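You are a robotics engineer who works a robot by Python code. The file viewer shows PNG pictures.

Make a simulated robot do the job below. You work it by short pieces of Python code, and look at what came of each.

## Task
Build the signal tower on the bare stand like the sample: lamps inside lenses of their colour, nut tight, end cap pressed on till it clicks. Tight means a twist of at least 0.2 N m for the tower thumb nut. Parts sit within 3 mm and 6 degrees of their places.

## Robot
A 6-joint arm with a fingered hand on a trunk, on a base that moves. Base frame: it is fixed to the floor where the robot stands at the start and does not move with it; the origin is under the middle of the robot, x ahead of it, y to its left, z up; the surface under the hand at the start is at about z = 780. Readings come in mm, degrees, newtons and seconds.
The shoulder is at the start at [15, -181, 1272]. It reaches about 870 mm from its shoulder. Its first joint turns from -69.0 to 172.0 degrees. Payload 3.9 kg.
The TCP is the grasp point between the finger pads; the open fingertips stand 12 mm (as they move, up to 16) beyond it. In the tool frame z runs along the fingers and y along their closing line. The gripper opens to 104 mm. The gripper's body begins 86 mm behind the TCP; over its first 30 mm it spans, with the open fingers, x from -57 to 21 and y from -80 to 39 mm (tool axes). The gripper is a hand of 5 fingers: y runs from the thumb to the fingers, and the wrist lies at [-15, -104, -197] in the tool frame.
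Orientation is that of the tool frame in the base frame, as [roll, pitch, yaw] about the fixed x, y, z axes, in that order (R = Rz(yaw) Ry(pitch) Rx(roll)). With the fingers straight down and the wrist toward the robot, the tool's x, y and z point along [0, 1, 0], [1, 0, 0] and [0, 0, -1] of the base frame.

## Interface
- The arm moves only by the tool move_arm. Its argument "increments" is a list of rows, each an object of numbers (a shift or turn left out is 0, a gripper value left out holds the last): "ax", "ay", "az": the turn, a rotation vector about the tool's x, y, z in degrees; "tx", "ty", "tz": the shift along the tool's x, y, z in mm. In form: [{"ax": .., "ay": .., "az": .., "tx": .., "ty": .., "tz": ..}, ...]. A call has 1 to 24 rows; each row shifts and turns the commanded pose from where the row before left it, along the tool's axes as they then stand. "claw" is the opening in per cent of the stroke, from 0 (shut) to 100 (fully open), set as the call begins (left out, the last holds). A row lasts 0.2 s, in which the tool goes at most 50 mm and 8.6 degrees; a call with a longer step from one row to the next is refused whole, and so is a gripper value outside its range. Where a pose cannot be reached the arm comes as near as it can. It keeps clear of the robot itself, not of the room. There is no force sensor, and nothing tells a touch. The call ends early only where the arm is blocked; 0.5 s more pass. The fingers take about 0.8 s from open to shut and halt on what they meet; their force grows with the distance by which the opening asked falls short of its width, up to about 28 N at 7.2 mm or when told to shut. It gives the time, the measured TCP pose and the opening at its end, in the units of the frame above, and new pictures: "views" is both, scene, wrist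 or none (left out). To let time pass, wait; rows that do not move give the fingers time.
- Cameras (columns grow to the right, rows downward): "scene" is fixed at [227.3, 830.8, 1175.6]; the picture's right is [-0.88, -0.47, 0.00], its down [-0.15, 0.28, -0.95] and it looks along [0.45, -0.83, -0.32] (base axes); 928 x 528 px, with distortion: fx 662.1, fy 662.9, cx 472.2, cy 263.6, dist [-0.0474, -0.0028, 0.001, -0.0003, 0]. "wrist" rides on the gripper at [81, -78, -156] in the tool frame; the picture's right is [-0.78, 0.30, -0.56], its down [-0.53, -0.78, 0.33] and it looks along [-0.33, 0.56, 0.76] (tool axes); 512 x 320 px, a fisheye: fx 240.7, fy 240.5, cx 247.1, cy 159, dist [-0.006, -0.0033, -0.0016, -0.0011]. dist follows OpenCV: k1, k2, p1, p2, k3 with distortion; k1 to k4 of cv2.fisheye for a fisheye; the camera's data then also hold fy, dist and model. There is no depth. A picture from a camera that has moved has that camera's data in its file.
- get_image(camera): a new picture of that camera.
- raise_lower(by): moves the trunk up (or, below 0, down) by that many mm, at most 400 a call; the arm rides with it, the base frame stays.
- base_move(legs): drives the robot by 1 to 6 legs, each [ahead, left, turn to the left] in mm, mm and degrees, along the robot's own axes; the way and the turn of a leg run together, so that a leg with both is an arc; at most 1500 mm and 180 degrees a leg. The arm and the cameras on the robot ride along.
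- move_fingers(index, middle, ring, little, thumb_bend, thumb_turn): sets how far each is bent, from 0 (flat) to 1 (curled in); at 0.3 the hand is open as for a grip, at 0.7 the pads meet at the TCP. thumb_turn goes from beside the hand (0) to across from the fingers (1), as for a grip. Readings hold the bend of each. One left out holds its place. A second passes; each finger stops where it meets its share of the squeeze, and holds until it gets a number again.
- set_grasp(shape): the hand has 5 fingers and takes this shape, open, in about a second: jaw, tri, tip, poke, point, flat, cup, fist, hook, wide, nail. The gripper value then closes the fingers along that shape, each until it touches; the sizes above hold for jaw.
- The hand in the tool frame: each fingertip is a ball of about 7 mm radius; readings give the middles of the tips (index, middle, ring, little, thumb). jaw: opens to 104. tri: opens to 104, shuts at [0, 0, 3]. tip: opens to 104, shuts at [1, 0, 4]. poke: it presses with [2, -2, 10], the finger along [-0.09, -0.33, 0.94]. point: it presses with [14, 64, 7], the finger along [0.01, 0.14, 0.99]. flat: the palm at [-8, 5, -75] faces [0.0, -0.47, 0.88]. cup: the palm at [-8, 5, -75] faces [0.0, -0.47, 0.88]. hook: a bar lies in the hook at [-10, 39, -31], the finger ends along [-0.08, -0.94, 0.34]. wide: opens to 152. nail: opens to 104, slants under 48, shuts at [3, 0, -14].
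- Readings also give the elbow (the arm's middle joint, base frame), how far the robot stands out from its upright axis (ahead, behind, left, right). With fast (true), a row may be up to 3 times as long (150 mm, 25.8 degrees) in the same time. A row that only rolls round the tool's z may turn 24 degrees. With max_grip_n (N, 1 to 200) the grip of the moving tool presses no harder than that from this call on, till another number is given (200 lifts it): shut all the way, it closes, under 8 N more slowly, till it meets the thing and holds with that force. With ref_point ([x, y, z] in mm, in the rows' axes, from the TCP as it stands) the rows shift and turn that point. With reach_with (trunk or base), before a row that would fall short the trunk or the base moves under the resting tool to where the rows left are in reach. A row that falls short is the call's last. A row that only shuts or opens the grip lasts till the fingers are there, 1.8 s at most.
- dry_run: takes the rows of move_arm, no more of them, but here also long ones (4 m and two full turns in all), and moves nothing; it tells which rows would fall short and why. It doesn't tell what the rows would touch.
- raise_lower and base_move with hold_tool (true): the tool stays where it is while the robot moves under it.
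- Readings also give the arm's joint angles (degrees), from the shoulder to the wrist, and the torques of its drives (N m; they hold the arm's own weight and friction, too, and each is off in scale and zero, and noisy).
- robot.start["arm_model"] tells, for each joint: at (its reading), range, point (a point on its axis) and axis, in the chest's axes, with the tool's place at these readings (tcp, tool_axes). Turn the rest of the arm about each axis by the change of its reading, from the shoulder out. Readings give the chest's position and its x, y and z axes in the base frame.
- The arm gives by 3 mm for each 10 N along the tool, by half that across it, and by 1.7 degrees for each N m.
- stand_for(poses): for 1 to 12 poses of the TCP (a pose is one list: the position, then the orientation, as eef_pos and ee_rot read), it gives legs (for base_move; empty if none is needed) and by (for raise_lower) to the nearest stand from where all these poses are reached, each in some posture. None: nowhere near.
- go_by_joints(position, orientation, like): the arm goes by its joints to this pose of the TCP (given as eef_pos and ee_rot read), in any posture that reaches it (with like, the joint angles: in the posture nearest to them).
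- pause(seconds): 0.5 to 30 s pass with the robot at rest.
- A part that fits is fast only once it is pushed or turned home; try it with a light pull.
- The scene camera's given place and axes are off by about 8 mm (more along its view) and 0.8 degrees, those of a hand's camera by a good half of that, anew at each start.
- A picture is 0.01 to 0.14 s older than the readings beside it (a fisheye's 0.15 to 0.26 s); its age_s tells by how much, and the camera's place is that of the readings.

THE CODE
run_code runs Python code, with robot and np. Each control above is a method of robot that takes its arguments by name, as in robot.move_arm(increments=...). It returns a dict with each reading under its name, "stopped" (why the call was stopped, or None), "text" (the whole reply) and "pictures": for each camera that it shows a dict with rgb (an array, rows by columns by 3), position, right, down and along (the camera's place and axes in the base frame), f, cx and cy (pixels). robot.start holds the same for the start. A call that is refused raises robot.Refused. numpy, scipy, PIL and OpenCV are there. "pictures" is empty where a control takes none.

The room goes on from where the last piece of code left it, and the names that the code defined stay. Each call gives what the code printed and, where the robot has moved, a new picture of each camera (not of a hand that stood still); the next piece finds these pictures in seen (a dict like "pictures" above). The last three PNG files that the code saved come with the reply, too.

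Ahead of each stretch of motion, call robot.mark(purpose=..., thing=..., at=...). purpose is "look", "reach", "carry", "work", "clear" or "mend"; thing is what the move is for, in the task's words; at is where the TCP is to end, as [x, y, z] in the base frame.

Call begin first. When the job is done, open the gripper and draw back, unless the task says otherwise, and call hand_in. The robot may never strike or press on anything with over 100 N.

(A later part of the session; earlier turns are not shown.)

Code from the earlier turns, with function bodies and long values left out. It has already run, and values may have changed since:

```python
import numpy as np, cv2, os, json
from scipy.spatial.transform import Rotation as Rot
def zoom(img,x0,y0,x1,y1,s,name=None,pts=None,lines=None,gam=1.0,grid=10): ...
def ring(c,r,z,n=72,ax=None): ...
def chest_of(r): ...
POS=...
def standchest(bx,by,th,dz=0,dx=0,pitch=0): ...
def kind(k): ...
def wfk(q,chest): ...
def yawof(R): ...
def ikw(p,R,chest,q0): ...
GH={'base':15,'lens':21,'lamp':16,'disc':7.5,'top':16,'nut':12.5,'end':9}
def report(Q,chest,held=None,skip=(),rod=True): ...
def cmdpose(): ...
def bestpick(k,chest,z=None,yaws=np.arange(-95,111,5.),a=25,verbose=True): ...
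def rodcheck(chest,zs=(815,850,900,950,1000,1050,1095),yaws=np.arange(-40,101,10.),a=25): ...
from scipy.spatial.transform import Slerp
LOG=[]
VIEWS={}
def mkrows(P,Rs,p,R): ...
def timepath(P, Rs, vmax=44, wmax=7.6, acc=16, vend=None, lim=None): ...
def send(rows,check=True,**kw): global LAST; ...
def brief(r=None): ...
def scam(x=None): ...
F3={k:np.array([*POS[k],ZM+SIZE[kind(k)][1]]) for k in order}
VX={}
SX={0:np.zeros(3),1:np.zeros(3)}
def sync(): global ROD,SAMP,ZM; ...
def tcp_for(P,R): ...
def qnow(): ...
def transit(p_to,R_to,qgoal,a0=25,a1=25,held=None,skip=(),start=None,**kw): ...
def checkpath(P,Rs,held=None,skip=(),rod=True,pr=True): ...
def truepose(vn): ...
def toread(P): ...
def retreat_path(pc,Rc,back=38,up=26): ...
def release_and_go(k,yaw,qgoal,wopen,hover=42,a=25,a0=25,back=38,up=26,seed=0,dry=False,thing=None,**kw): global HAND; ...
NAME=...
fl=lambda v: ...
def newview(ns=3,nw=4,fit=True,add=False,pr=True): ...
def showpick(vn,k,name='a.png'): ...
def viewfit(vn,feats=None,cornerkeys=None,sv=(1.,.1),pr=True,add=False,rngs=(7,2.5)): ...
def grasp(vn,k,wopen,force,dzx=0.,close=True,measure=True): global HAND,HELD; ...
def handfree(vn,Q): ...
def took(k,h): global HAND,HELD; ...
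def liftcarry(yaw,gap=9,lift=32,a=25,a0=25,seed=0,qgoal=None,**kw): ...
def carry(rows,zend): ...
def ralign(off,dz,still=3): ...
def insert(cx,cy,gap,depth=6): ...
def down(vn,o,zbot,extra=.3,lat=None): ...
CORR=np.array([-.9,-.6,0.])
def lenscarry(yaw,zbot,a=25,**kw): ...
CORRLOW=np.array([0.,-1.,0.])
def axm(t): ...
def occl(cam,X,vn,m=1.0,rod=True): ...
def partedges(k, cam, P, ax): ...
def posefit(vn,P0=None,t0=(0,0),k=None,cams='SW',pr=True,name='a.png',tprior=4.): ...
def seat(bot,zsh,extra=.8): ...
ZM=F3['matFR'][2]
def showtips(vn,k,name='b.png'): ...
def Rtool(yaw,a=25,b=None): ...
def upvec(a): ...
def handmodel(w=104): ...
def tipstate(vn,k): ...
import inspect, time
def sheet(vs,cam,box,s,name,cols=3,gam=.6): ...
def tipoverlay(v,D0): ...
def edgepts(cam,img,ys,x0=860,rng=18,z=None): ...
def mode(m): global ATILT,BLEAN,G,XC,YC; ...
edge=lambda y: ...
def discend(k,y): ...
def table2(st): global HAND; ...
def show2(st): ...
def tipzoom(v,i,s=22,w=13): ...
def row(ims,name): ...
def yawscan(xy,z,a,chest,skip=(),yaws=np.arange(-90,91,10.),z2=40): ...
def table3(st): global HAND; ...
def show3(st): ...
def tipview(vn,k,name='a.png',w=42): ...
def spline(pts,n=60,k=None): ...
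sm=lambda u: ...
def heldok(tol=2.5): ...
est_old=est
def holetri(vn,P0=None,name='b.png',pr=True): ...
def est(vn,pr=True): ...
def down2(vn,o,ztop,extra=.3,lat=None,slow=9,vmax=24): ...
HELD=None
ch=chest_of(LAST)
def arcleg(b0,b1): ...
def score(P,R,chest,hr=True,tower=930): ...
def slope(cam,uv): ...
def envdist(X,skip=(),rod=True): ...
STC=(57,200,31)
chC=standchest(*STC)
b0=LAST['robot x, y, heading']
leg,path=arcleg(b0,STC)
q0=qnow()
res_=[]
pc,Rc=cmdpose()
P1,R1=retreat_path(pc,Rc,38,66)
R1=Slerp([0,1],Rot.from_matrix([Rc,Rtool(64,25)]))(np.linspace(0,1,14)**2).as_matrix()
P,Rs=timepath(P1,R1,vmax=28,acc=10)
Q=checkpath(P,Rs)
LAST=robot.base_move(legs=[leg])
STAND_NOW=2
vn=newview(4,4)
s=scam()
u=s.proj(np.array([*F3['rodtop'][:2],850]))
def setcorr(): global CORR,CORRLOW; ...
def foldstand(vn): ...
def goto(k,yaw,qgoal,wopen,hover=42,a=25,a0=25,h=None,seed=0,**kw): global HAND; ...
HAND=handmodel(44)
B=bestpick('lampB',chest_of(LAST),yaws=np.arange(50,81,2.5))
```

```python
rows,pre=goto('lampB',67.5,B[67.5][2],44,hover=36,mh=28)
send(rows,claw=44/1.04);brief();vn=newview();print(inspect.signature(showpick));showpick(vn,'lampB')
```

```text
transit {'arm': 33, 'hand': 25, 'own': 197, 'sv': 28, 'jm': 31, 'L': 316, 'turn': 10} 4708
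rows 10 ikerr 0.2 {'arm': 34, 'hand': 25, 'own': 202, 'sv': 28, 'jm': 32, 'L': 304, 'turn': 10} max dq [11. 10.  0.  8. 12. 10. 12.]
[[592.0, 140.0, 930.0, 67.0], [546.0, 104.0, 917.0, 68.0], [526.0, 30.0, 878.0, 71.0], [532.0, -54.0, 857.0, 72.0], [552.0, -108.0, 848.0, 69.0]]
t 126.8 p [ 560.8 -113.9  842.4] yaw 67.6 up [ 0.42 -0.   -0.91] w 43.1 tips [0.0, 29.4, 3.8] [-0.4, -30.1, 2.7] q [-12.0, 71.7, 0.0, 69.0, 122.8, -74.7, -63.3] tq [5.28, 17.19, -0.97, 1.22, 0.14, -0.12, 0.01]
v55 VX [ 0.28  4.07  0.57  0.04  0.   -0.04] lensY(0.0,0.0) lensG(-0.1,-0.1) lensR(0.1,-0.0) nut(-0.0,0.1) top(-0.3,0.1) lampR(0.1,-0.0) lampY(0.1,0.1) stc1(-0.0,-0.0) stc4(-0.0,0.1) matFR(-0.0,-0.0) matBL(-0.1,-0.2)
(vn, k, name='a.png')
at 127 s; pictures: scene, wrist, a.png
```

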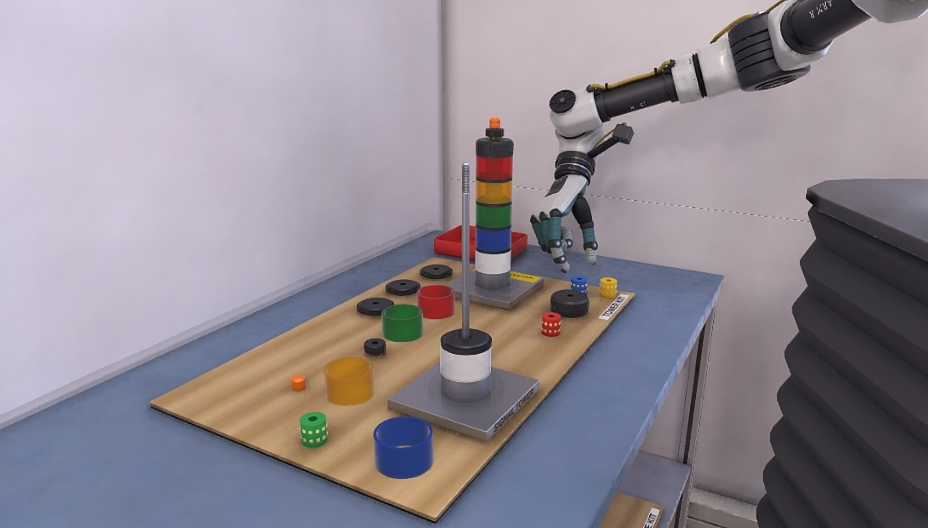

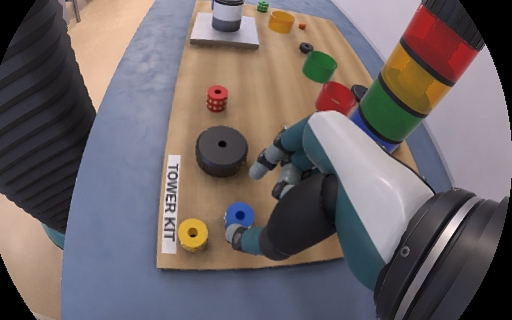

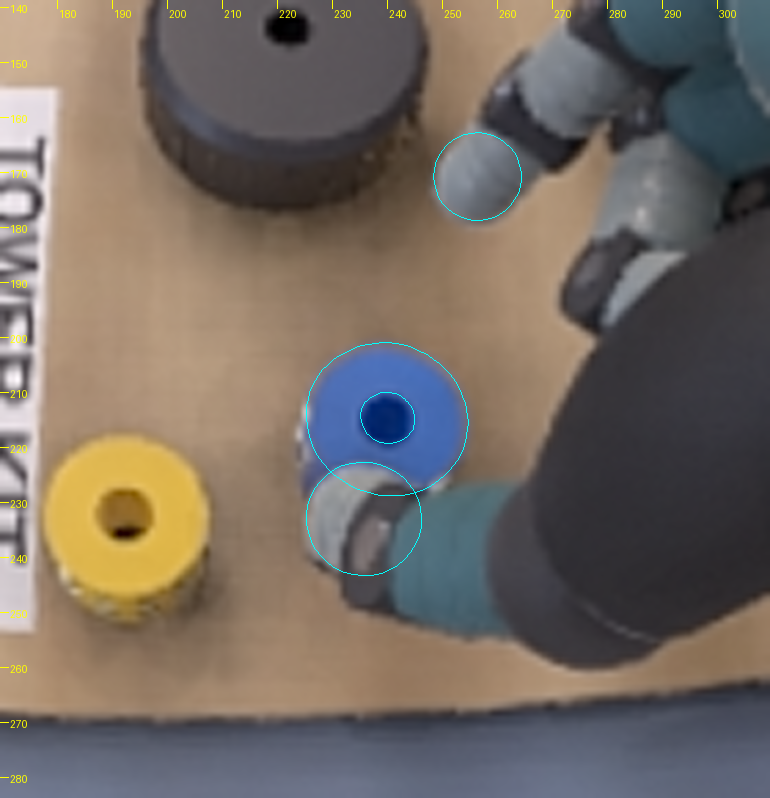

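```python
foldstand(vn)
grasp(vn,'lampB',44,8);vn=took('lampB',26)
```

```text
v55 VX [ 0.27  0.43  0.55  0.04 -0.   -0.01] lensY(0.1,0.1) lensG(-0.0,-0.0) lensR(0.1,0.0) nut(0.0,0.1) top(-0.3,0.1) lampR(0.1,-0.0) lampY(0.1,0.0) stc1(-0.0,0.0) stc3(-0.1,0.1) stc4(-0.0,0.1) matFR(-0.1,-0.1) matBL(-0.0,-0.2)
v55 VX [ 0.01  0.04  0.59  0.03  0.   -0.01] lensY(0.1,0.1) lensG(-0.0,-0.0) lensR(0.1,0.0) nut(0.0,0.1) top(-0.2,0.1) lampR(0.1,-0.0) lampY(0.1,0.0) stc1(0.0,0.0) stc3(-0.1,0.1) stc4(-0.0,0.1) matFR(-0.1,-0.1) matBL(-0.0,-0.2)
SX [ 0.09  1.66 -0.17] [-0.77 -0.1   0.  ]
seen-fit [-0.39 -0.33  0.  ]
down [ -1.23  -3.29 -37.09]
rows 4 ikerr 0.0 {'arm': 82, 'hand': 7, 'own': 242, 'sv': 37, 'jm': 36, 'L': 31, 'turn': 0} max dq [3. 3. 0. 2. 3. 2. 1.]
t 129.5 p [ 560.3 -116.5  805.5] yaw 67.6 up [ 0.42 -0.   -0.91] w 22.8 tips [1.6, 17.6, 3.5] [-0.2, -18.1, 3.5] q [-4.4, 63.7, 0.0, 61.9, 113.1, -79.3, -65.7] tq [5.47, 17.12, -0.65, 2.26, 0.19, -0.18, 0.08]
v56 VX [ 0.46 -0.25  0.55 -0.02 -0.02  0.1 ] lensG(-0.3,-0.2) lensR(1.2,0.4) disc4(0.1,0.5) nut(0.1,-0.1) top(-0.2,0.1) lampR(-0.1,-0.0) lampY(0.1,-0.2) stc1(-0.2,-0.1) stc4(-0.0,0.2) matFR(0.1,-0.4) matBL(0.0,-0.1)
held {'k': 'lampB', 'top': array([ 4.92, -0.38, -5.1 ]), 'h': 26, 'uv': array([247.6 , 194.66]), 'vn': 'v56'} moved by [0.35 0.83 0.  ] pinch over mat 16.117668276056065
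at 130 s; pictures: scene, wrist, a.png
```

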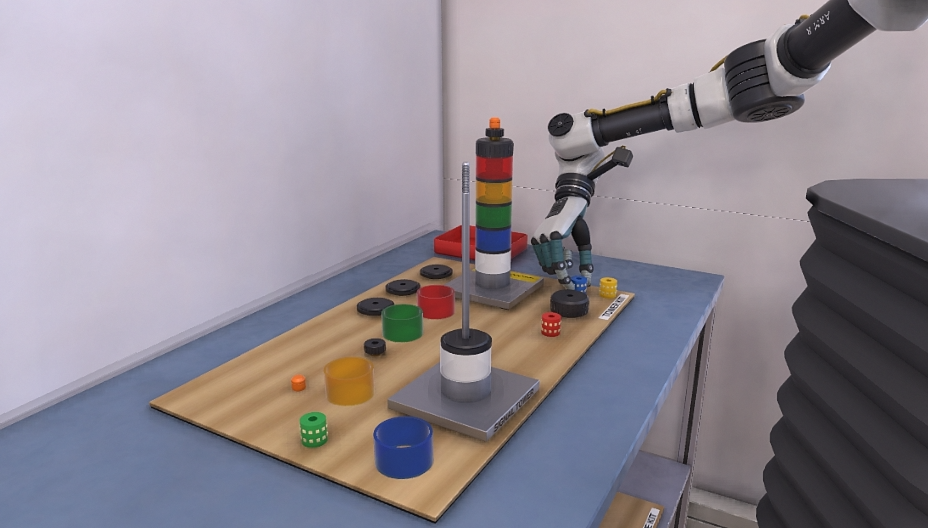

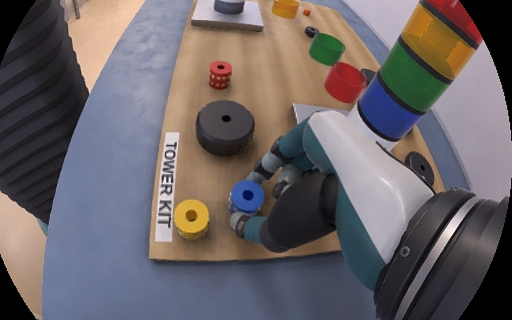

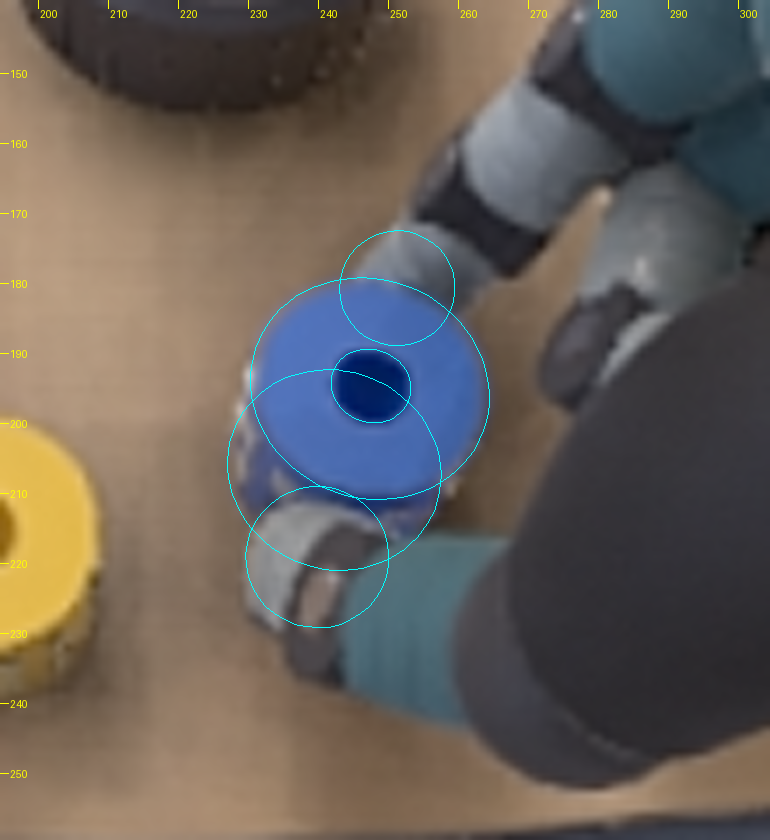

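```python
rodcheck(chest_of(LAST),zs=(880,950,1020,1090),yaws=np.arange(45,71,5.))
rows,p_to=liftcarry(57,gap=7)
```

```text
rod 45.0 [  7.  20.   0. 112.  46. -80.   6.] [  28.   32.    0.  127.   62. -102.   31.] {'arm': 66, 'hand': 4, 'own': 90, 'sv': 55, 'jm': 13, 'L': 210, 'turn': 0}
rod 50.0 [  9.  21.   0. 110.  51. -82.   2.] [  29.   32.    0.  124.   66. -102.   27.] {'arm': 66, 'hand': 4, 'own': 96, 'sv': 59, 'jm': 13, 'L': 210, 'turn': 0}
rod 55.0 [ 11.  22.   0. 108.  54. -84.  -3.] [  31.   33.    0.  122.   70. -102.   23.] {'arm': 63, 'hand': 4, 'own': 100, 'sv': 62, 'jm': 13, 'L': 210, 'turn': 0}
rod 60.0 [ 13.  22.   0. 105.  57. -87.  -8.] [  32.   32.    0.  119.   73. -104.   19.] {'arm': 61, 'hand': 4, 'own': 104, 'sv': 66, 'jm': 11, 'L': 210, 'turn': 0}
rod 65.0 [ 15.  22.   0. 102.  60. -90. -12.] [  34.   32.    0.  116.   75. -106.   14.] {'arm': 59, 'hand': 4, 'own': 106, 'sv': 70, 'jm': 9, 'L': 210, 'turn': 0}
rod 70.0 [ 18.  22.   0. 100.  61. -93. -17.] [  36.   31.    0.  114.   78. -108.   10.] {'arm': 58, 'hand': 4, 'own': 108, 'sv': 74, 'jm': 7, 'L': 210, 'turn': 0}
transit {'arm': 35, 'hand': 2, 'own': 166, 'sv': 27, 'jm': 13, 'L': 471, 'turn': 23} 109604
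rows 15 ikerr 0.2 {'arm': 36, 'hand': 2, 'own': 166, 'sv': 27, 'jm': 13, 'L': 491, 'turn': 23} max dq [ 8.  8.  0.  9.  7.  8. 11.]
rows 10 ikerr 0.2 {'arm': 36, 'hand': 14, 'own': 188, 'sv': 27, 'jm': 19, 'L': 372, 'turn': 16} max dq [ 8.  8.  0.  8.  7.  8. 11.]
[[559.0, -115.0, 816.0, 67.0], [548.0, -96.0, 851.0, 70.0], [532.0, -20.0, 871.0, 74.0], [532.0, 56.0, 907.0, 72.0], [551.0, 115.0, 964.0, 68.0], [572.0, 169.0, 1026.0, 63.0], [571.0, 228.0, 1073.0, 58.0], [556.0, 256.0, 1081.0, 57.0]]
at 130 s; pictures: scene, wrist
```

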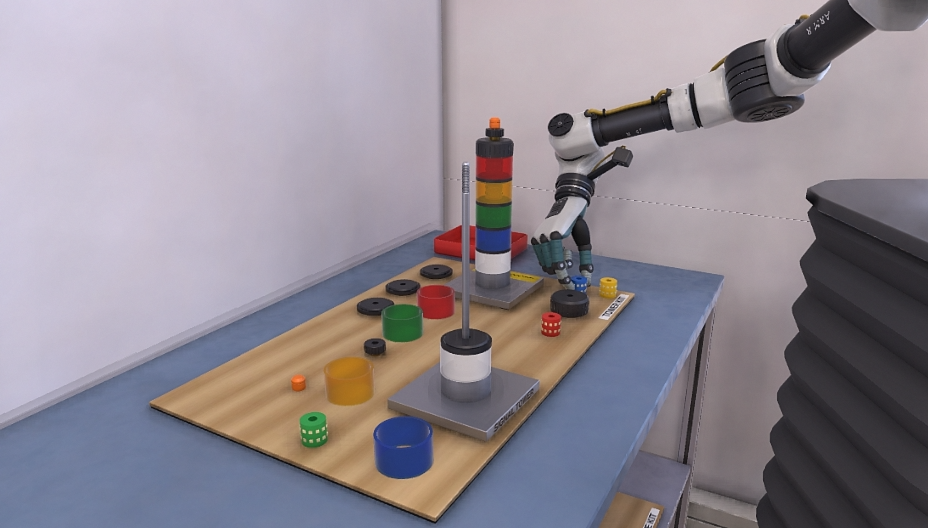

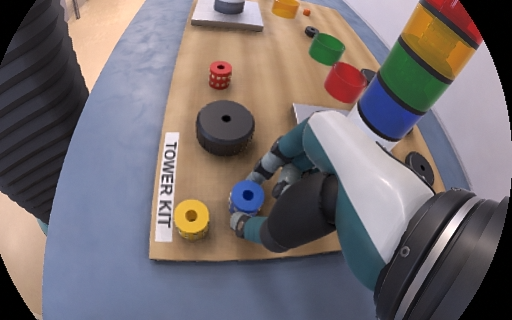

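```python
rows,p_to=liftcarry(57,gap=10,lift=40,mh=28)
carry(rows,880);vn=newview(4,4);Q=est(vn);print(est_old(vn)-F3['rodtop']);x,bot=posefit(vn,name='a.png')
```

```text
transit {'arm': 35, 'hand': 7, 'own': 167, 'sv': 27, 'jm': 13, 'L': 473, 'turn': 26} 9998
rows 15 ikerr 0.2 {'arm': 36, 'hand': 7, 'own': 167, 'sv': 27, 'jm': 13, 'L': 497, 'turn': 26} max dq [ 9.  9.  0.  9.  8.  9. 11.]
rows 10 ikerr 0.2 {'arm': 36, 'hand': 18, 'own': 194, 'sv': 27, 'jm': 19, 'L': 383, 'turn': 18} max dq [ 9.  9.  0.  8.  8.  9. 11.]
[[559.0, -115.0, 817.0, 67.0], [549.0, -104.0, 853.0, 70.0], [529.0, -29.0, 870.0, 75.0], [528.0, 50.0, 905.0, 74.0], [545.0, 109.0, 966.0, 70.0], [563.0, 162.0, 1032.0, 65.0], [567.0, 224.0, 1080.0, 59.0], [556.0, 256.0, 1084.0, 57.0]]
t 133.3 p [ 555.7  256.9 1086.6] yaw 57.1 up [ 0.43 -0.   -0.9 ] w 22.0 tips [-0.1, 17.0, 4.2] [-0.2, -18.1, 3.5] q [30.4, 32.8, 0.0, 120.9, 71.0, -102.1, 20.9] tq [12.24, 5.71, -0.92, 4.41, -0.35, 0.6, 0.05]
v57 VX [-0.61  0.12 -0.16  0.01  0.04  0.03] lensB(0.2,-0.0) lensG(0.1,0.2) nut(-0.3,-0.2) stc1(0.1,0.1) stc3(-0.0,-0.3) stc4(0.0,0.1) matFL(0.0,0.0)
v57 hole-rod [-0.39  1.7  39.22] res [-0.19  0.17 -0.3  -0.13] uv [248.04 194.41] [465.21 122.51] tool [ 4.69 -0.16 -5.02]
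v57 hole-rod [-0.56  1.57 39.2 ] gap 13.2 res [array([-0.36, -0.16]), array([-0.36,  0.32])] wrist only [-0.26  1.71 39.38] uv [465.49 122.56] [248.04 194.46] tool [ 4.75 -0.37 -4.98]
[-0.59  1.54 39.29]
v57 top-rod [-0.28  1.17] z 1094.6 bottom-rod [-1.75  2.9 ] z 1068.7 tilt [3.81 3.24] tool [ 4.57 -0.55 -5.66] score 24.77
at 133 s; pictures: scene, wrist, b.png, a.png
```

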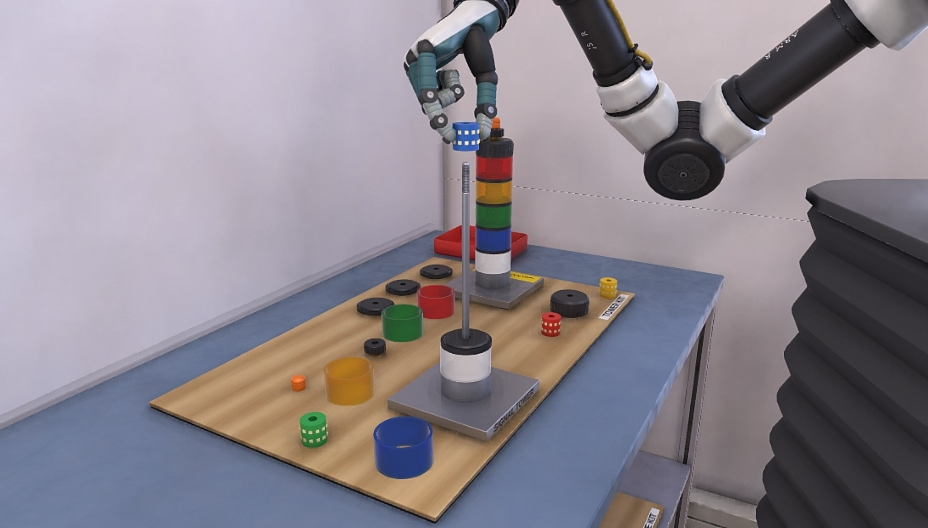

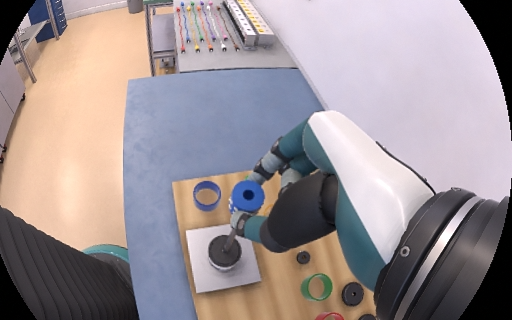

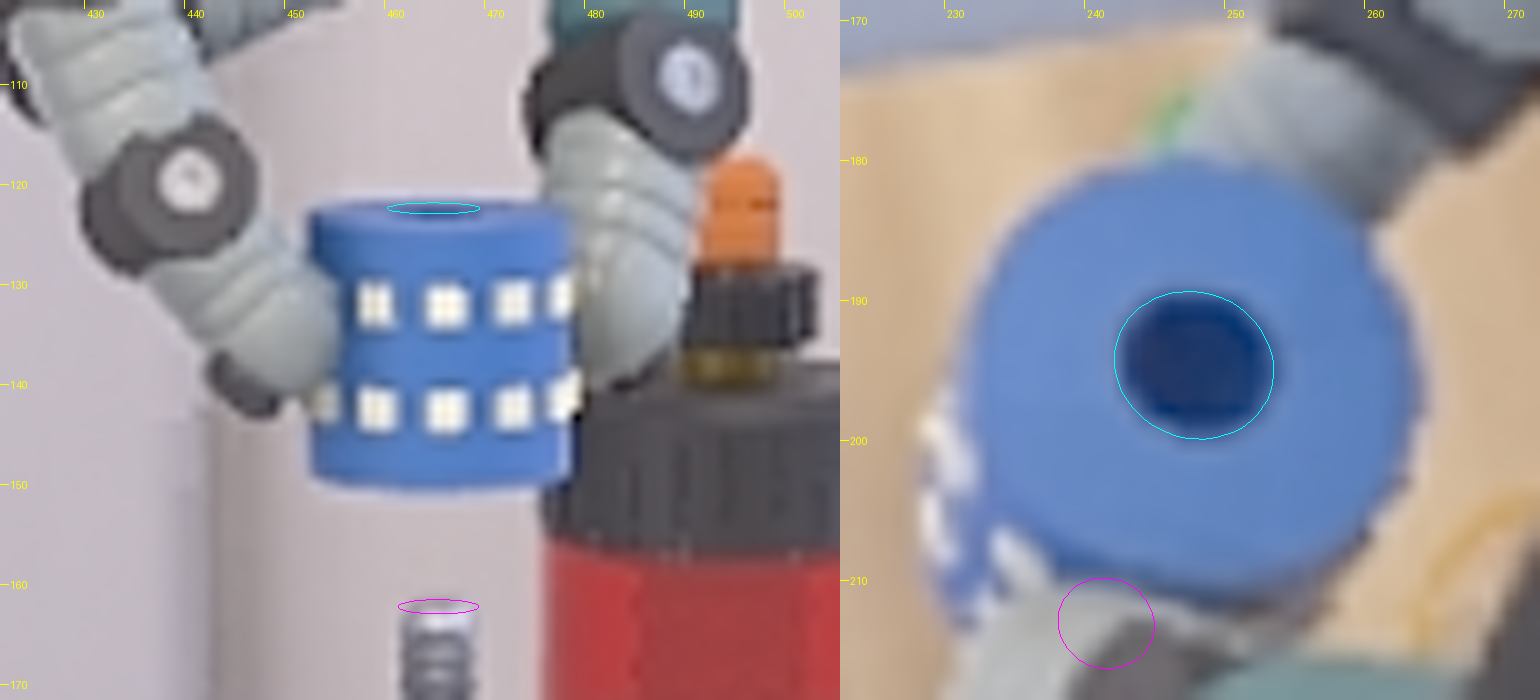

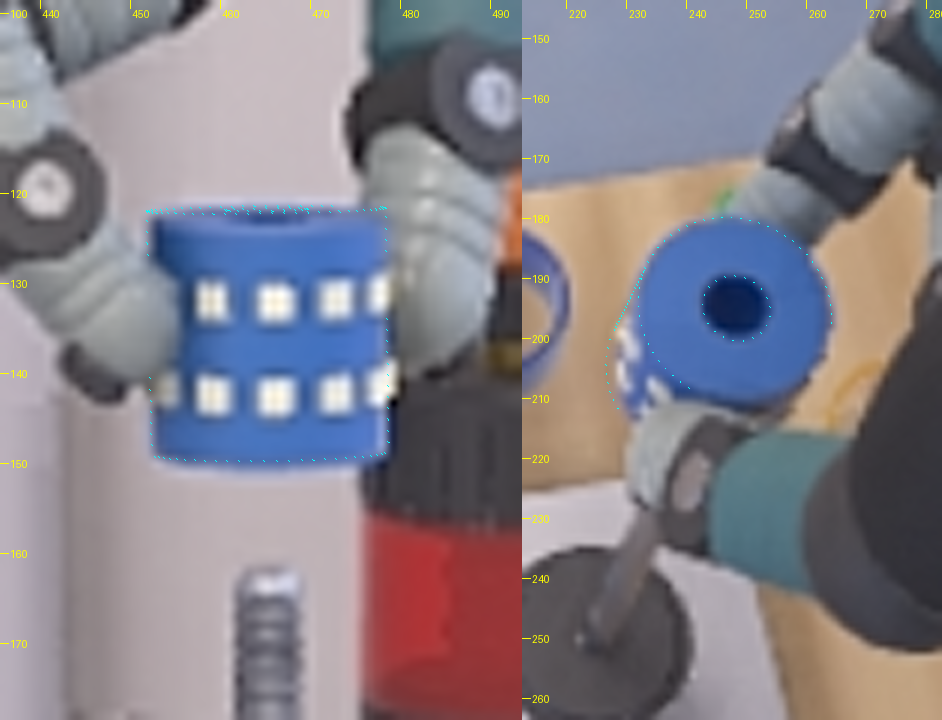

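```python
vn,o=ralign([-.4,1.3],-10.5);print(est_old(vn)-F3['rodtop'])
```

```text
v58 VX [-0.25 -0.01 -0.12  0.    0.03  0.  ] lensB(0.0,0.0) lensG(-0.1,0.1) nut(0.3,-0.3) stc1(-0.2,0.0) stc3(-0.1,0.1) stc4(-0.1,0.0) matFL(0.1,0.1)
v58 hole-rod [-0.22  0.42 26.96] res [ 0.02 -0.02  0.03  0.01] uv [248.04 194.46] [465.36 134.9 ] tool [ 5.06 -0.5  -6.01]
OFFSET [-0.22  0.42] gap 1.0 cmd-true [-0.08 -1.58 -0.69]
v58 hole-rod [-0.33  0.32 27.17] gap 1.2 res [array([-0.02, -0.01]), array([-0.03,  0.02])] wrist only [ 0.02  0.76 26.07] uv [465.56 134.7 ] [248.04 194.46] tool [ 5.18 -0.65 -6.19]
[-0.17  0.53 26.62]
at 134 s; pictures: scene, wrist, b.png, a.png
```

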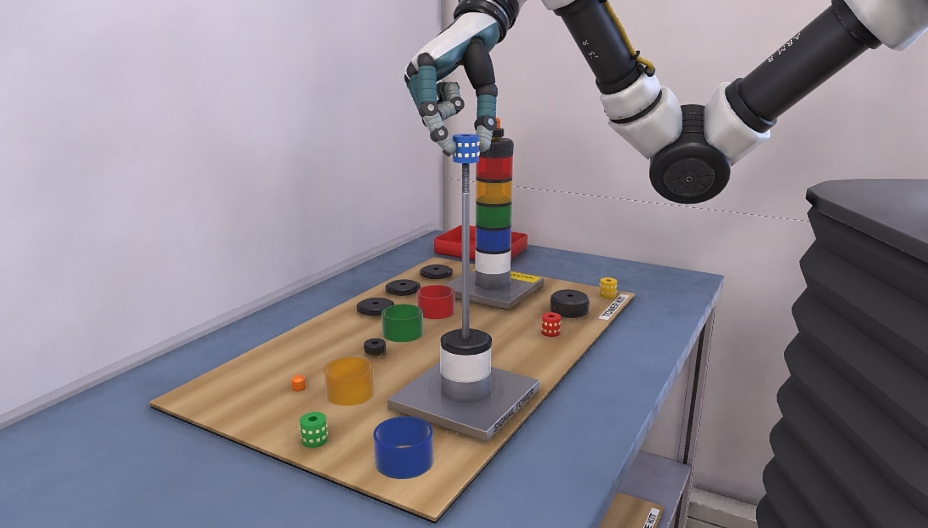

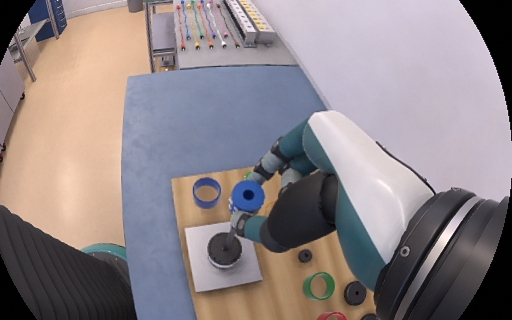

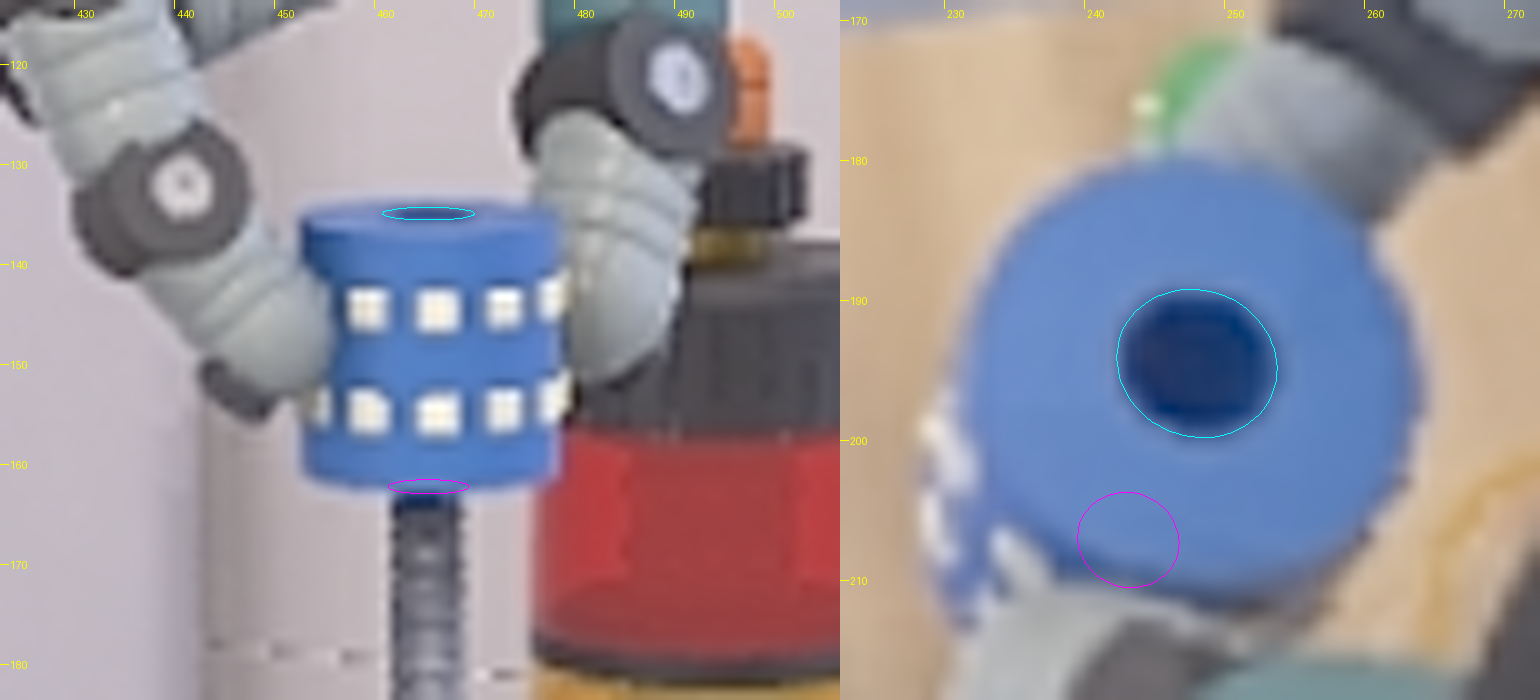

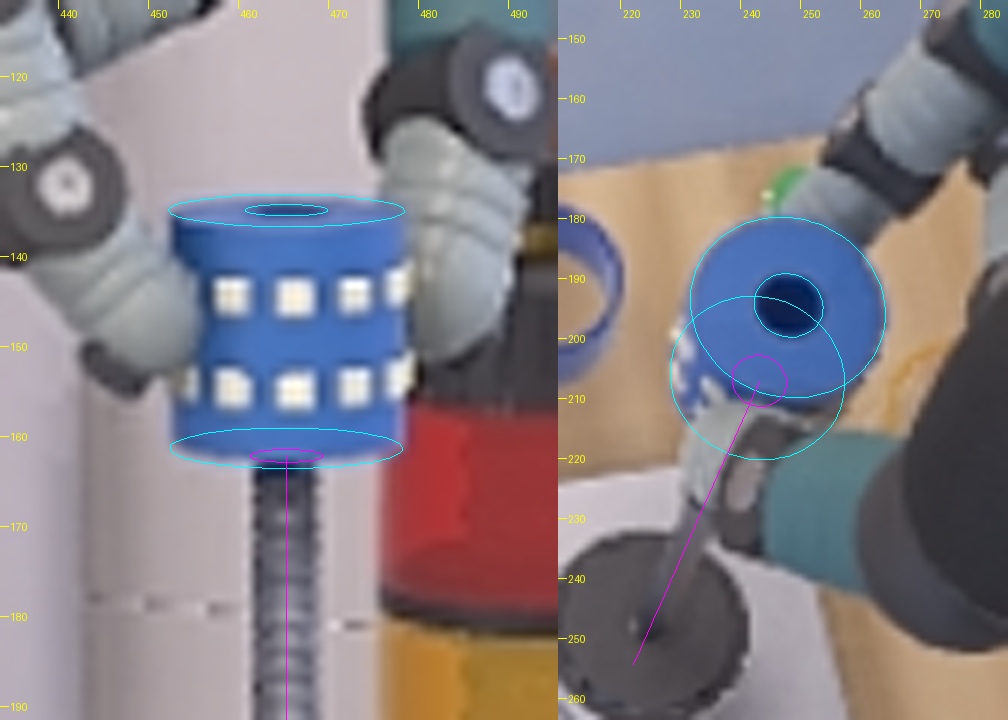

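```python
def thread(cx,cy,gap,ztop,depth=7,extra=.8):
    vn,o,cm=insert(cx,cy,gap,depth);p,R=truepose(vn);d=R.T@(F3['rodtop']+o-p)-HELD['top'];print('shift in hand',d)
    if o[2]-HELD['h']<-depth+2.5 and np.abs(d).max()<2 and np.hypot(*o[:2])<1.3: return down2(vn,o,ztop,extra=extra),True
    print('NOT CONTINUED');return vn,False
HELD['top']=np.array([4.9,-.4,-5.5])
vn,ok=thread(.1,-.2,1.3,865.9+26)
```

```text
v59 VX [-1.3   0.1  -0.14  0.01  0.08  0.  ] lensB(0.1,0.0) lensG(0.0,0.1) nut(-0.0,-0.2) stc1(-0.0,0.1) stc3(-0.0,-0.0) stc4(0.1,0.1) matFL(-0.0,0.0)
v59 hole-rod [ 0.98 -0.35 18.03] res [-0.09  0.08 -0.14 -0.06] uv [248.04 194.43] [464.84 143.92] tool [ 4.69 -0.12 -5.14]
OFFSET [ 0.98 -0.35] gap -8.0 hand sank 8.0 cmd-true [-0.9  -0.7  -0.91]
t 136.1 p [ 556.6  255.4 1065.8] yaw 57.1 up [ 0.43 -0.   -0.9 ] w 22.4 tips [-0.1, 17.0, 4.2] [-0.2, -18.1, 3.5] q [27.5, 32.8, 0.0, 120.3, 69.7, -99.8, 18.4] tq [12.07, 6.72, -1.36, 4.59, -0.25, 0.65, 0.02]
shift in hand [-0.21  0.28  0.36]
rows 13 ikerr 0.2 {'arm': 65, 'hand': 71, 'own': 105, 'sv': 64, 'jm': 16, 'L': 175, 'turn': 0} max dq [2. 1. 0. 2. 2. 2. 3.]
t 139.4 p [556.6 256.9 883.7] yaw 57.2 up [ 0.42  0.   -0.91] w 22.2 tips [-0.1, 17.0, 4.2] [-0.2, -18.1, 3.5] q [12.0, 22.5, 0.0, 106.9, 55.8, -85.0, -4.8] tq [11.05, 5.27, -0.94, 6.89, -0.13, 0.65, 0.05]
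v60 VX [-0.85 -0.42  0.45 -0.    0.03  0.02] lensB(0.1,0.0) lampG(-0.2,0.1) stc3(0.1,-0.2) stc4(0.0,-0.0) matFL(0.2,-0.1) matBL(0.1,-0.2)
top of part by hand [  0.19   0.56 891.1 ] should be 891.9 cmd-true [-1.25 -1.59 -0.51] rod [np.float64(-0.7), np.float64(-0.25), np.float64(0.05)]
at 139 s; pictures: scene, wrist, b.png, a.png
```

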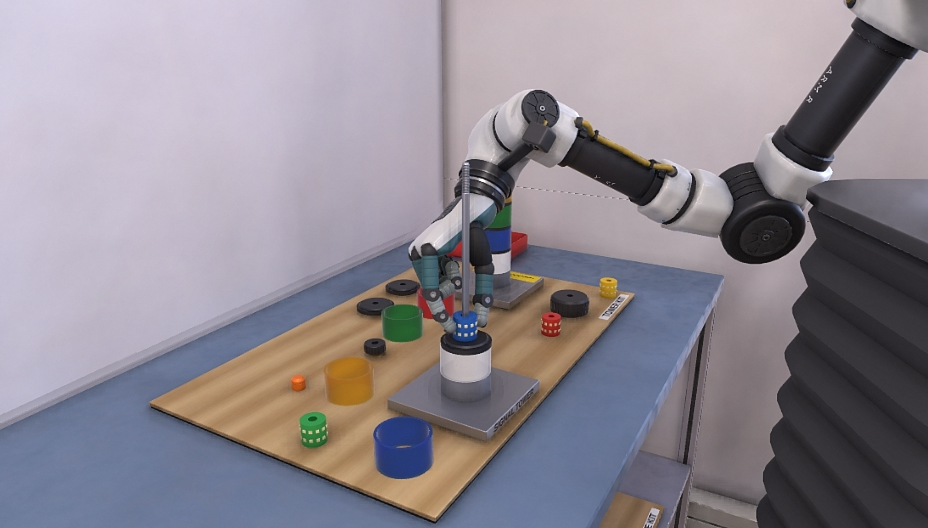

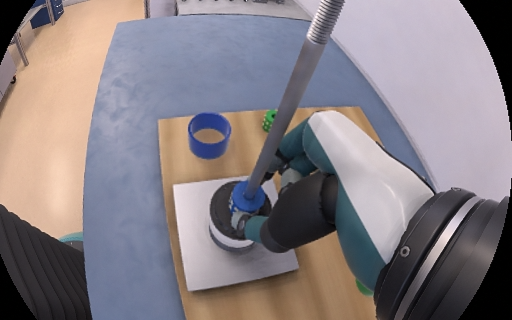

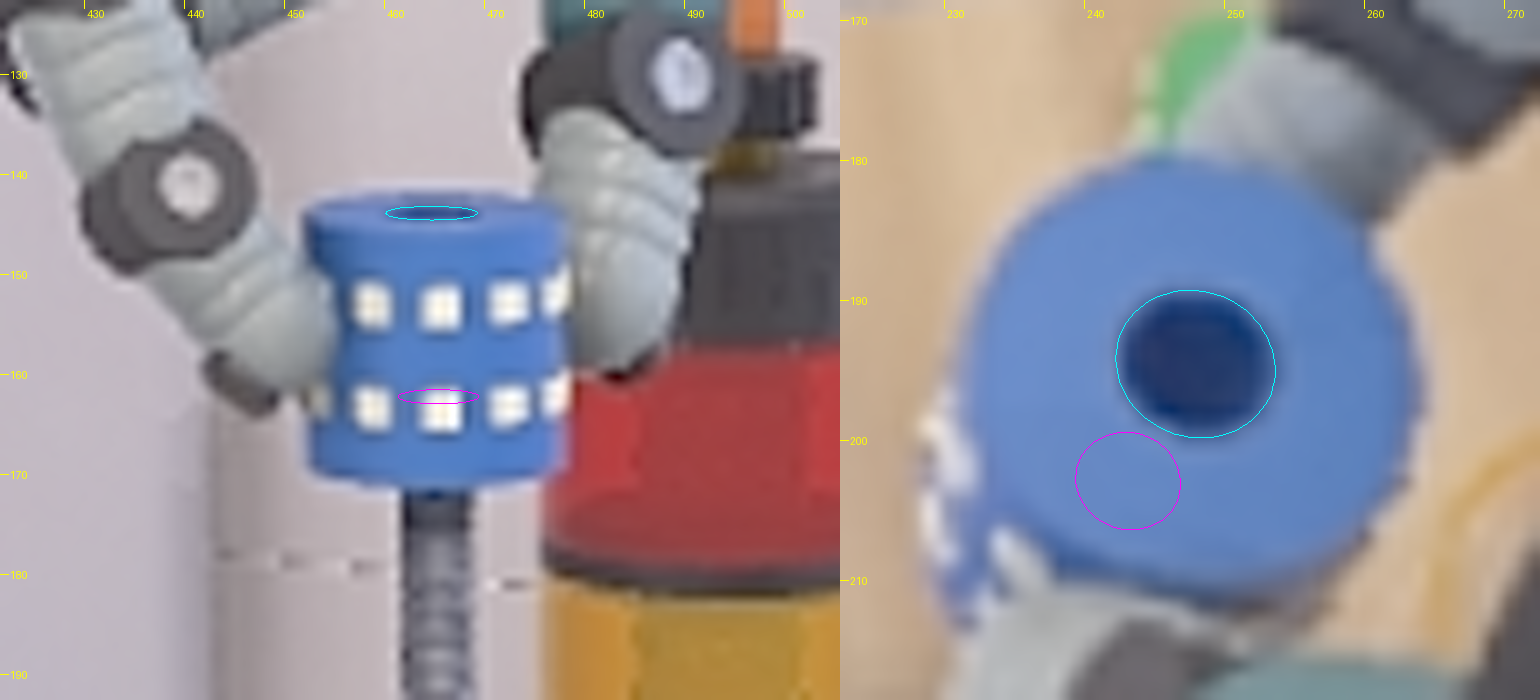

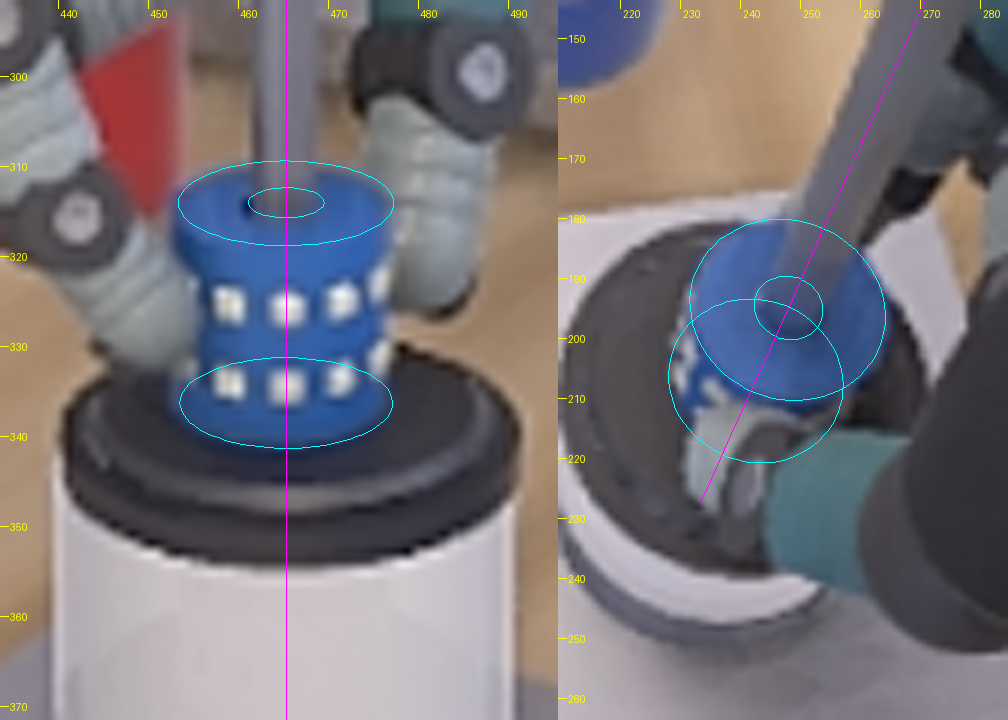

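```python
LAMPTOP=891.5;HELD=None
YW=np.arange(-100,111,5.)
JOBS=[('disc3',0,8),('disc4',0,8),('lensB',0,40),('lensB',25,25),('lampG',25,16),('lensG',0,40),('lensG',25,25)]
TAB3={};print(' '*14,' '.join('%8s'%(j[0][0]+j[0][-1]+str(j[1])) for j in JOBS),'     rod')
for by in (0,20,40,60,80):
  for th in (55,58,61,64):
    st=(57,by,th);TAB3[st]=T=table3(st);print('%-14s'%str(st),' '.join('%3d@%-4d'%(max(v.max(),-9),YW[v.argmax()]) for v in T.values()))
```

```text
d30      d40      lB0     lB25     lG25      lG0     lG25      rod
(57, 0, 55)     71@-50   29@75    34@5     22@-60   38@-25   82@25    79@-10   66@55  
(57, 0, 58)     71@-55   34@75    43@-5    32@-60   47@-30   86@25    80@-15   66@50  
(57, 0, 61)     69@-60   36@75    55@-35   42@-65   55@-35   86@25    84@-15   64@70  
(57, 0, 64)     64@-65   34@75    63@-20   53@-65   56@-35   86@25    81@-15   58@80  
(57, 20, 55)    72@-50   28@70    36@-40   24@-65   50@-35   84@25    79@-10   66@50  
(57, 20, 58)    70@-55   30@70    47@-40   34@-70   56@-35   86@25    82@-15   66@65  
(57, 20, 61)    67@-60   32@70    57@-35   45@-70   65@-40   86@25    83@-15   57@80  
(57, 20, 64)    61@-65   30@75    60@-25   55@-65   65@-40   79@15    80@-15   53@90  
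(57, 40, 55)    77@-55   29@70    40@-50   27@-75   61@-40   85@25    79@-15   66@60  
(57, 40, 58)    74@-60   31@70    49@-40   37@-75   65@-40   86@25    84@-15   60@75  
(57, 40, 61)    69@-65   34@70    56@-30   47@-70   68@-45   85@20    81@-15   55@85  
(57, 40, 64)    62@-70   24@70    51@-25   43@-65   68@-50   69@10    75@-20   52@95  
(57, 60, 55)    76@-55   22@-85   41@-45   30@-80   68@-45   86@25    81@-15   62@70  
(57, 60, 58)    72@-60   24@70    51@-35   39@-75   68@-45   86@25    83@-15   54@85  
(57, 60, 61)    67@-65   26@70    45@-30   39@-70   68@-45   71@15    79@-20   52@95  
(57, 60, 64)    59@-70   24@70    46@-30   37@-70   69@-55   59@0     66@-30   51@110 
(57, 80, 55)    80@-60   23@-85   43@-40   32@-80   66@-50   86@25    84@-15   56@80  
(57, 80, 58)    74@-65   21@-90   39@-35   36@-75   68@-55   76@15    81@-15   52@90  
(57, 80, 61)    67@-70   15@65    40@-35   31@-75   69@-60   64@5     72@-25   51@110 
(57, 80, 64)    60@-75   13@-95   37@-30   27@-70   69@-65   45@-5    56@-35   51@110
at 139 s; pictures: none, as the robot has not moved
```

```python
GH['disc']=8.3;STD=(57,15,61.5);ch=chest_of(LAST);HAND=handmodel(66)
o3=yawscan(POS['disc3'],ZM+58,0,ch,('disc3',),yaws=np.arange(-70,-19,5.),z2=0)
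b0=LAST['robot x, y, heading'];leg,path=arcleg(b0,STD);print(leg)
Rg=Rtool(-48,0);pre=tcp_for([*POS['disc3'],ZM+58],Rg);q=o3[-50.][0]
for st in path:
    c_=standchest(*st);q,e=ikw(pre,Rg,c_,q);print(np.round(st),q.round(),e.round(1),report(q,c_));q=q[0]
rows,pre=release_and_go('disc3',-48,o3[-50.][0],66,hover=50,a=0,a0=25)
```

```text
-70.0 [ 60.  19.   0.  11. -29. -70.  94.] {'arm': 96, 'hand': 43, 'own': 200, 'sv': 8, 'jm': 9, 'tall': 55}
-65.0 [ 53.  20.   0.  25. -26. -73.  87.] {'arm': 91, 'hand': 43, 'own': 181, 'sv': 29, 'jm': 23, 'tall': 57}
-60.0 [ 49.  20.   0.  32. -23. -73.  82.] {'arm': 85, 'hand': 44, 'own': 171, 'sv': 40, 'jm': 30, 'tall': 58}
-55.0 [ 46.  21.   0.  38. -21. -73.  76.] {'arm': 79, 'hand': 42, 'own': 165, 'sv': 49, 'jm': 36, 'tall': 57}
-50.0 [ 43.  22.   0.  42. -19. -72.  71.] {'arm': 72, 'hand': 40, 'own': 160, 'sv': 56, 'jm': 40, 'tall': 55}
-45.0 [ 41.  23.   0.  46. -16. -71.  67.] {'arm': 66, 'hand': 38, 'own': 157, 'sv': 62, 'jm': 44, 'tall': 52}
-40.0 [ 39.  23.   0.  49. -14. -70.  62.] {'arm': 60, 'hand': 37, 'own': 154, 'sv': 67, 'jm': 45, 'tall': 50}
-35.0 [ 37.  24.   0.  52. -11. -68.  57.] {'arm': 53, 'hand': 36, 'own': 153, 'sv': 71, 'jm': 47, 'tall': 48}
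-30.0 [ 35.  25.   0.  55.  -8. -67.  52.] {'arm': 44, 'hand': 36, 'own': 153, 'sv': 75, 'jm': 48, 'tall': 47}
-25.0 [ 34.  26.   0.  57.  -4. -65.  47.] {'arm': 35, 'hand': 36, 'own': 153, 'sv': 77, 'jm': 49, 'tall': 43}
-20.0 [ 32.  27.   0.  59.  -0. -64.  42.] {'arm': 27, 'hand': 36, 'own': 154, 'sv': 79, 'jm': 50, 'tall': 37}
[-133.01476302565177, -124.47193868978616, 30.600000000000005]
[ 59. 193.  31.] [[ 43.  22.   0.  41. -19. -71.  70.]] [0.1] {'arm': 70, 'hand': 39, 'own': 162, 'sv': 54, 'jm': 39, 'L': 0, 'turn': 0}
[ 55. 177.  34.] [[ 42.  24.   0.  43. -17. -72.  72.]] [0.] {'arm': 70, 'hand': 39, 'own': 163, 'sv': 56, 'jm': 41, 'L': 0, 'turn': 0}
[ 51. 161.  37.] [[ 40.  25.   0.  44. -16. -74.  73.]] [0.] {'arm': 70, 'hand': 39, 'own': 164, 'sv': 57, 'jm': 41, 'L': 0, 'turn': 0}
[ 49. 145.  39.] [[ 39.  27.   0.  46. -14. -75.  75.]] [0.] {'arm': 70, 'hand': 39, 'own': 165, 'sv': 59, 'jm': 40, 'L': 0, 'turn': 0}
[ 47. 129.  42.] [[ 37.  29.   0.  48. -13. -77.  77.]] [0.] {'arm': 70, 'hand': 39, 'own': 167, 'sv': 60, 'jm': 38, 'L': 0, 'turn': 0}
[ 46. 112.  45.] [[ 34.  31.   0.  50. -11. -79.  78.]] [0.] {'arm': 70, 'hand': 39, 'own': 168, 'sv': 62, 'jm': 36, 'L': 0, 'turn': 0}
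[46. 96. 48.] [[ 32.  32.   0.  53.  -9. -81.  80.]] [0.] {'arm': 70, 'hand': 39, 'own': 170, 'sv': 63, 'jm': 34, 'L': 0, 'turn': 0}
[47. 80. 50.] [[ 30.  34.   0.  55.  -7. -82.  83.]] [0.] {'arm': 70, 'hand': 39, 'own': 172, 'sv': 63, 'jm': 33, 'L': 0, 'turn': 0}
[48. 63. 53.] [[ 27.  36.   0.  57.  -4. -84.  85.]] [0.] {'arm': 70, 'hand': 39, 'own': 174, 'sv': 64, 'jm': 31, 'L': 0, 'turn': 0}
[50. 47. 56.] [[ 24.  39.   0.  60.  -2. -86.  88.]] [0.] {'arm': 70, 'hand': 39, 'own': 177, 'sv': 64, 'jm': 29, 'L': 0, 'turn': 0}
[53. 31. 59.] [[ 20.  41.   0.  63.   1. -88.  91.]] [0.] {'arm': 64, 'hand': 39, 'own': 180, 'sv': 63, 'jm': 27, 'L': 0, 'turn': 0}
[57. 15. 62.] [[ 17.  43.   0.  65.   4. -90.  94.]] [0.] {'arm': 56, 'hand': 39, 'own': 185, 'sv': 61, 'jm': 25, 'L': 0, 'turn': 0}
transit {'arm': 66, 'hand': 26, 'own': 124, 'sv': 58, 'jm': 30, 'L': 327, 'turn': 105} 9513
rows 19 ikerr 0.0 {'arm': 66, 'hand': 18, 'own': 112, 'sv': 58, 'jm': 30, 'L': 361, 'turn': 105} max dq [4. 3. 0. 8. 7. 4. 5.]
rows 16 ikerr 0.1 {'arm': 66, 'hand': 26, 'own': 124, 'sv': 58, 'jm': 34, 'L': 302, 'turn': 97} max dq [4. 1. 0. 8. 7. 4. 5.]
[[562.0, 251.0, 891.0, 57.0], [592.0, 232.0, 909.0, 55.0], [626.0, 210.0, 900.0, 42.0], [663.0, 182.0, 891.0, 28.0], [697.0, 151.0, 882.0, 14.0], [729.0, 118.0, 873.0, -1.0], [759.0, 86.0, 864.0, -15.0], [784.0, 53.0, 857.0, -29.0], [803.0, 22.0, 851.0, -42.0], [809.0, 9.0, 849.0, -48.0]]
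at 139 s; pictures: scene, wrist
```

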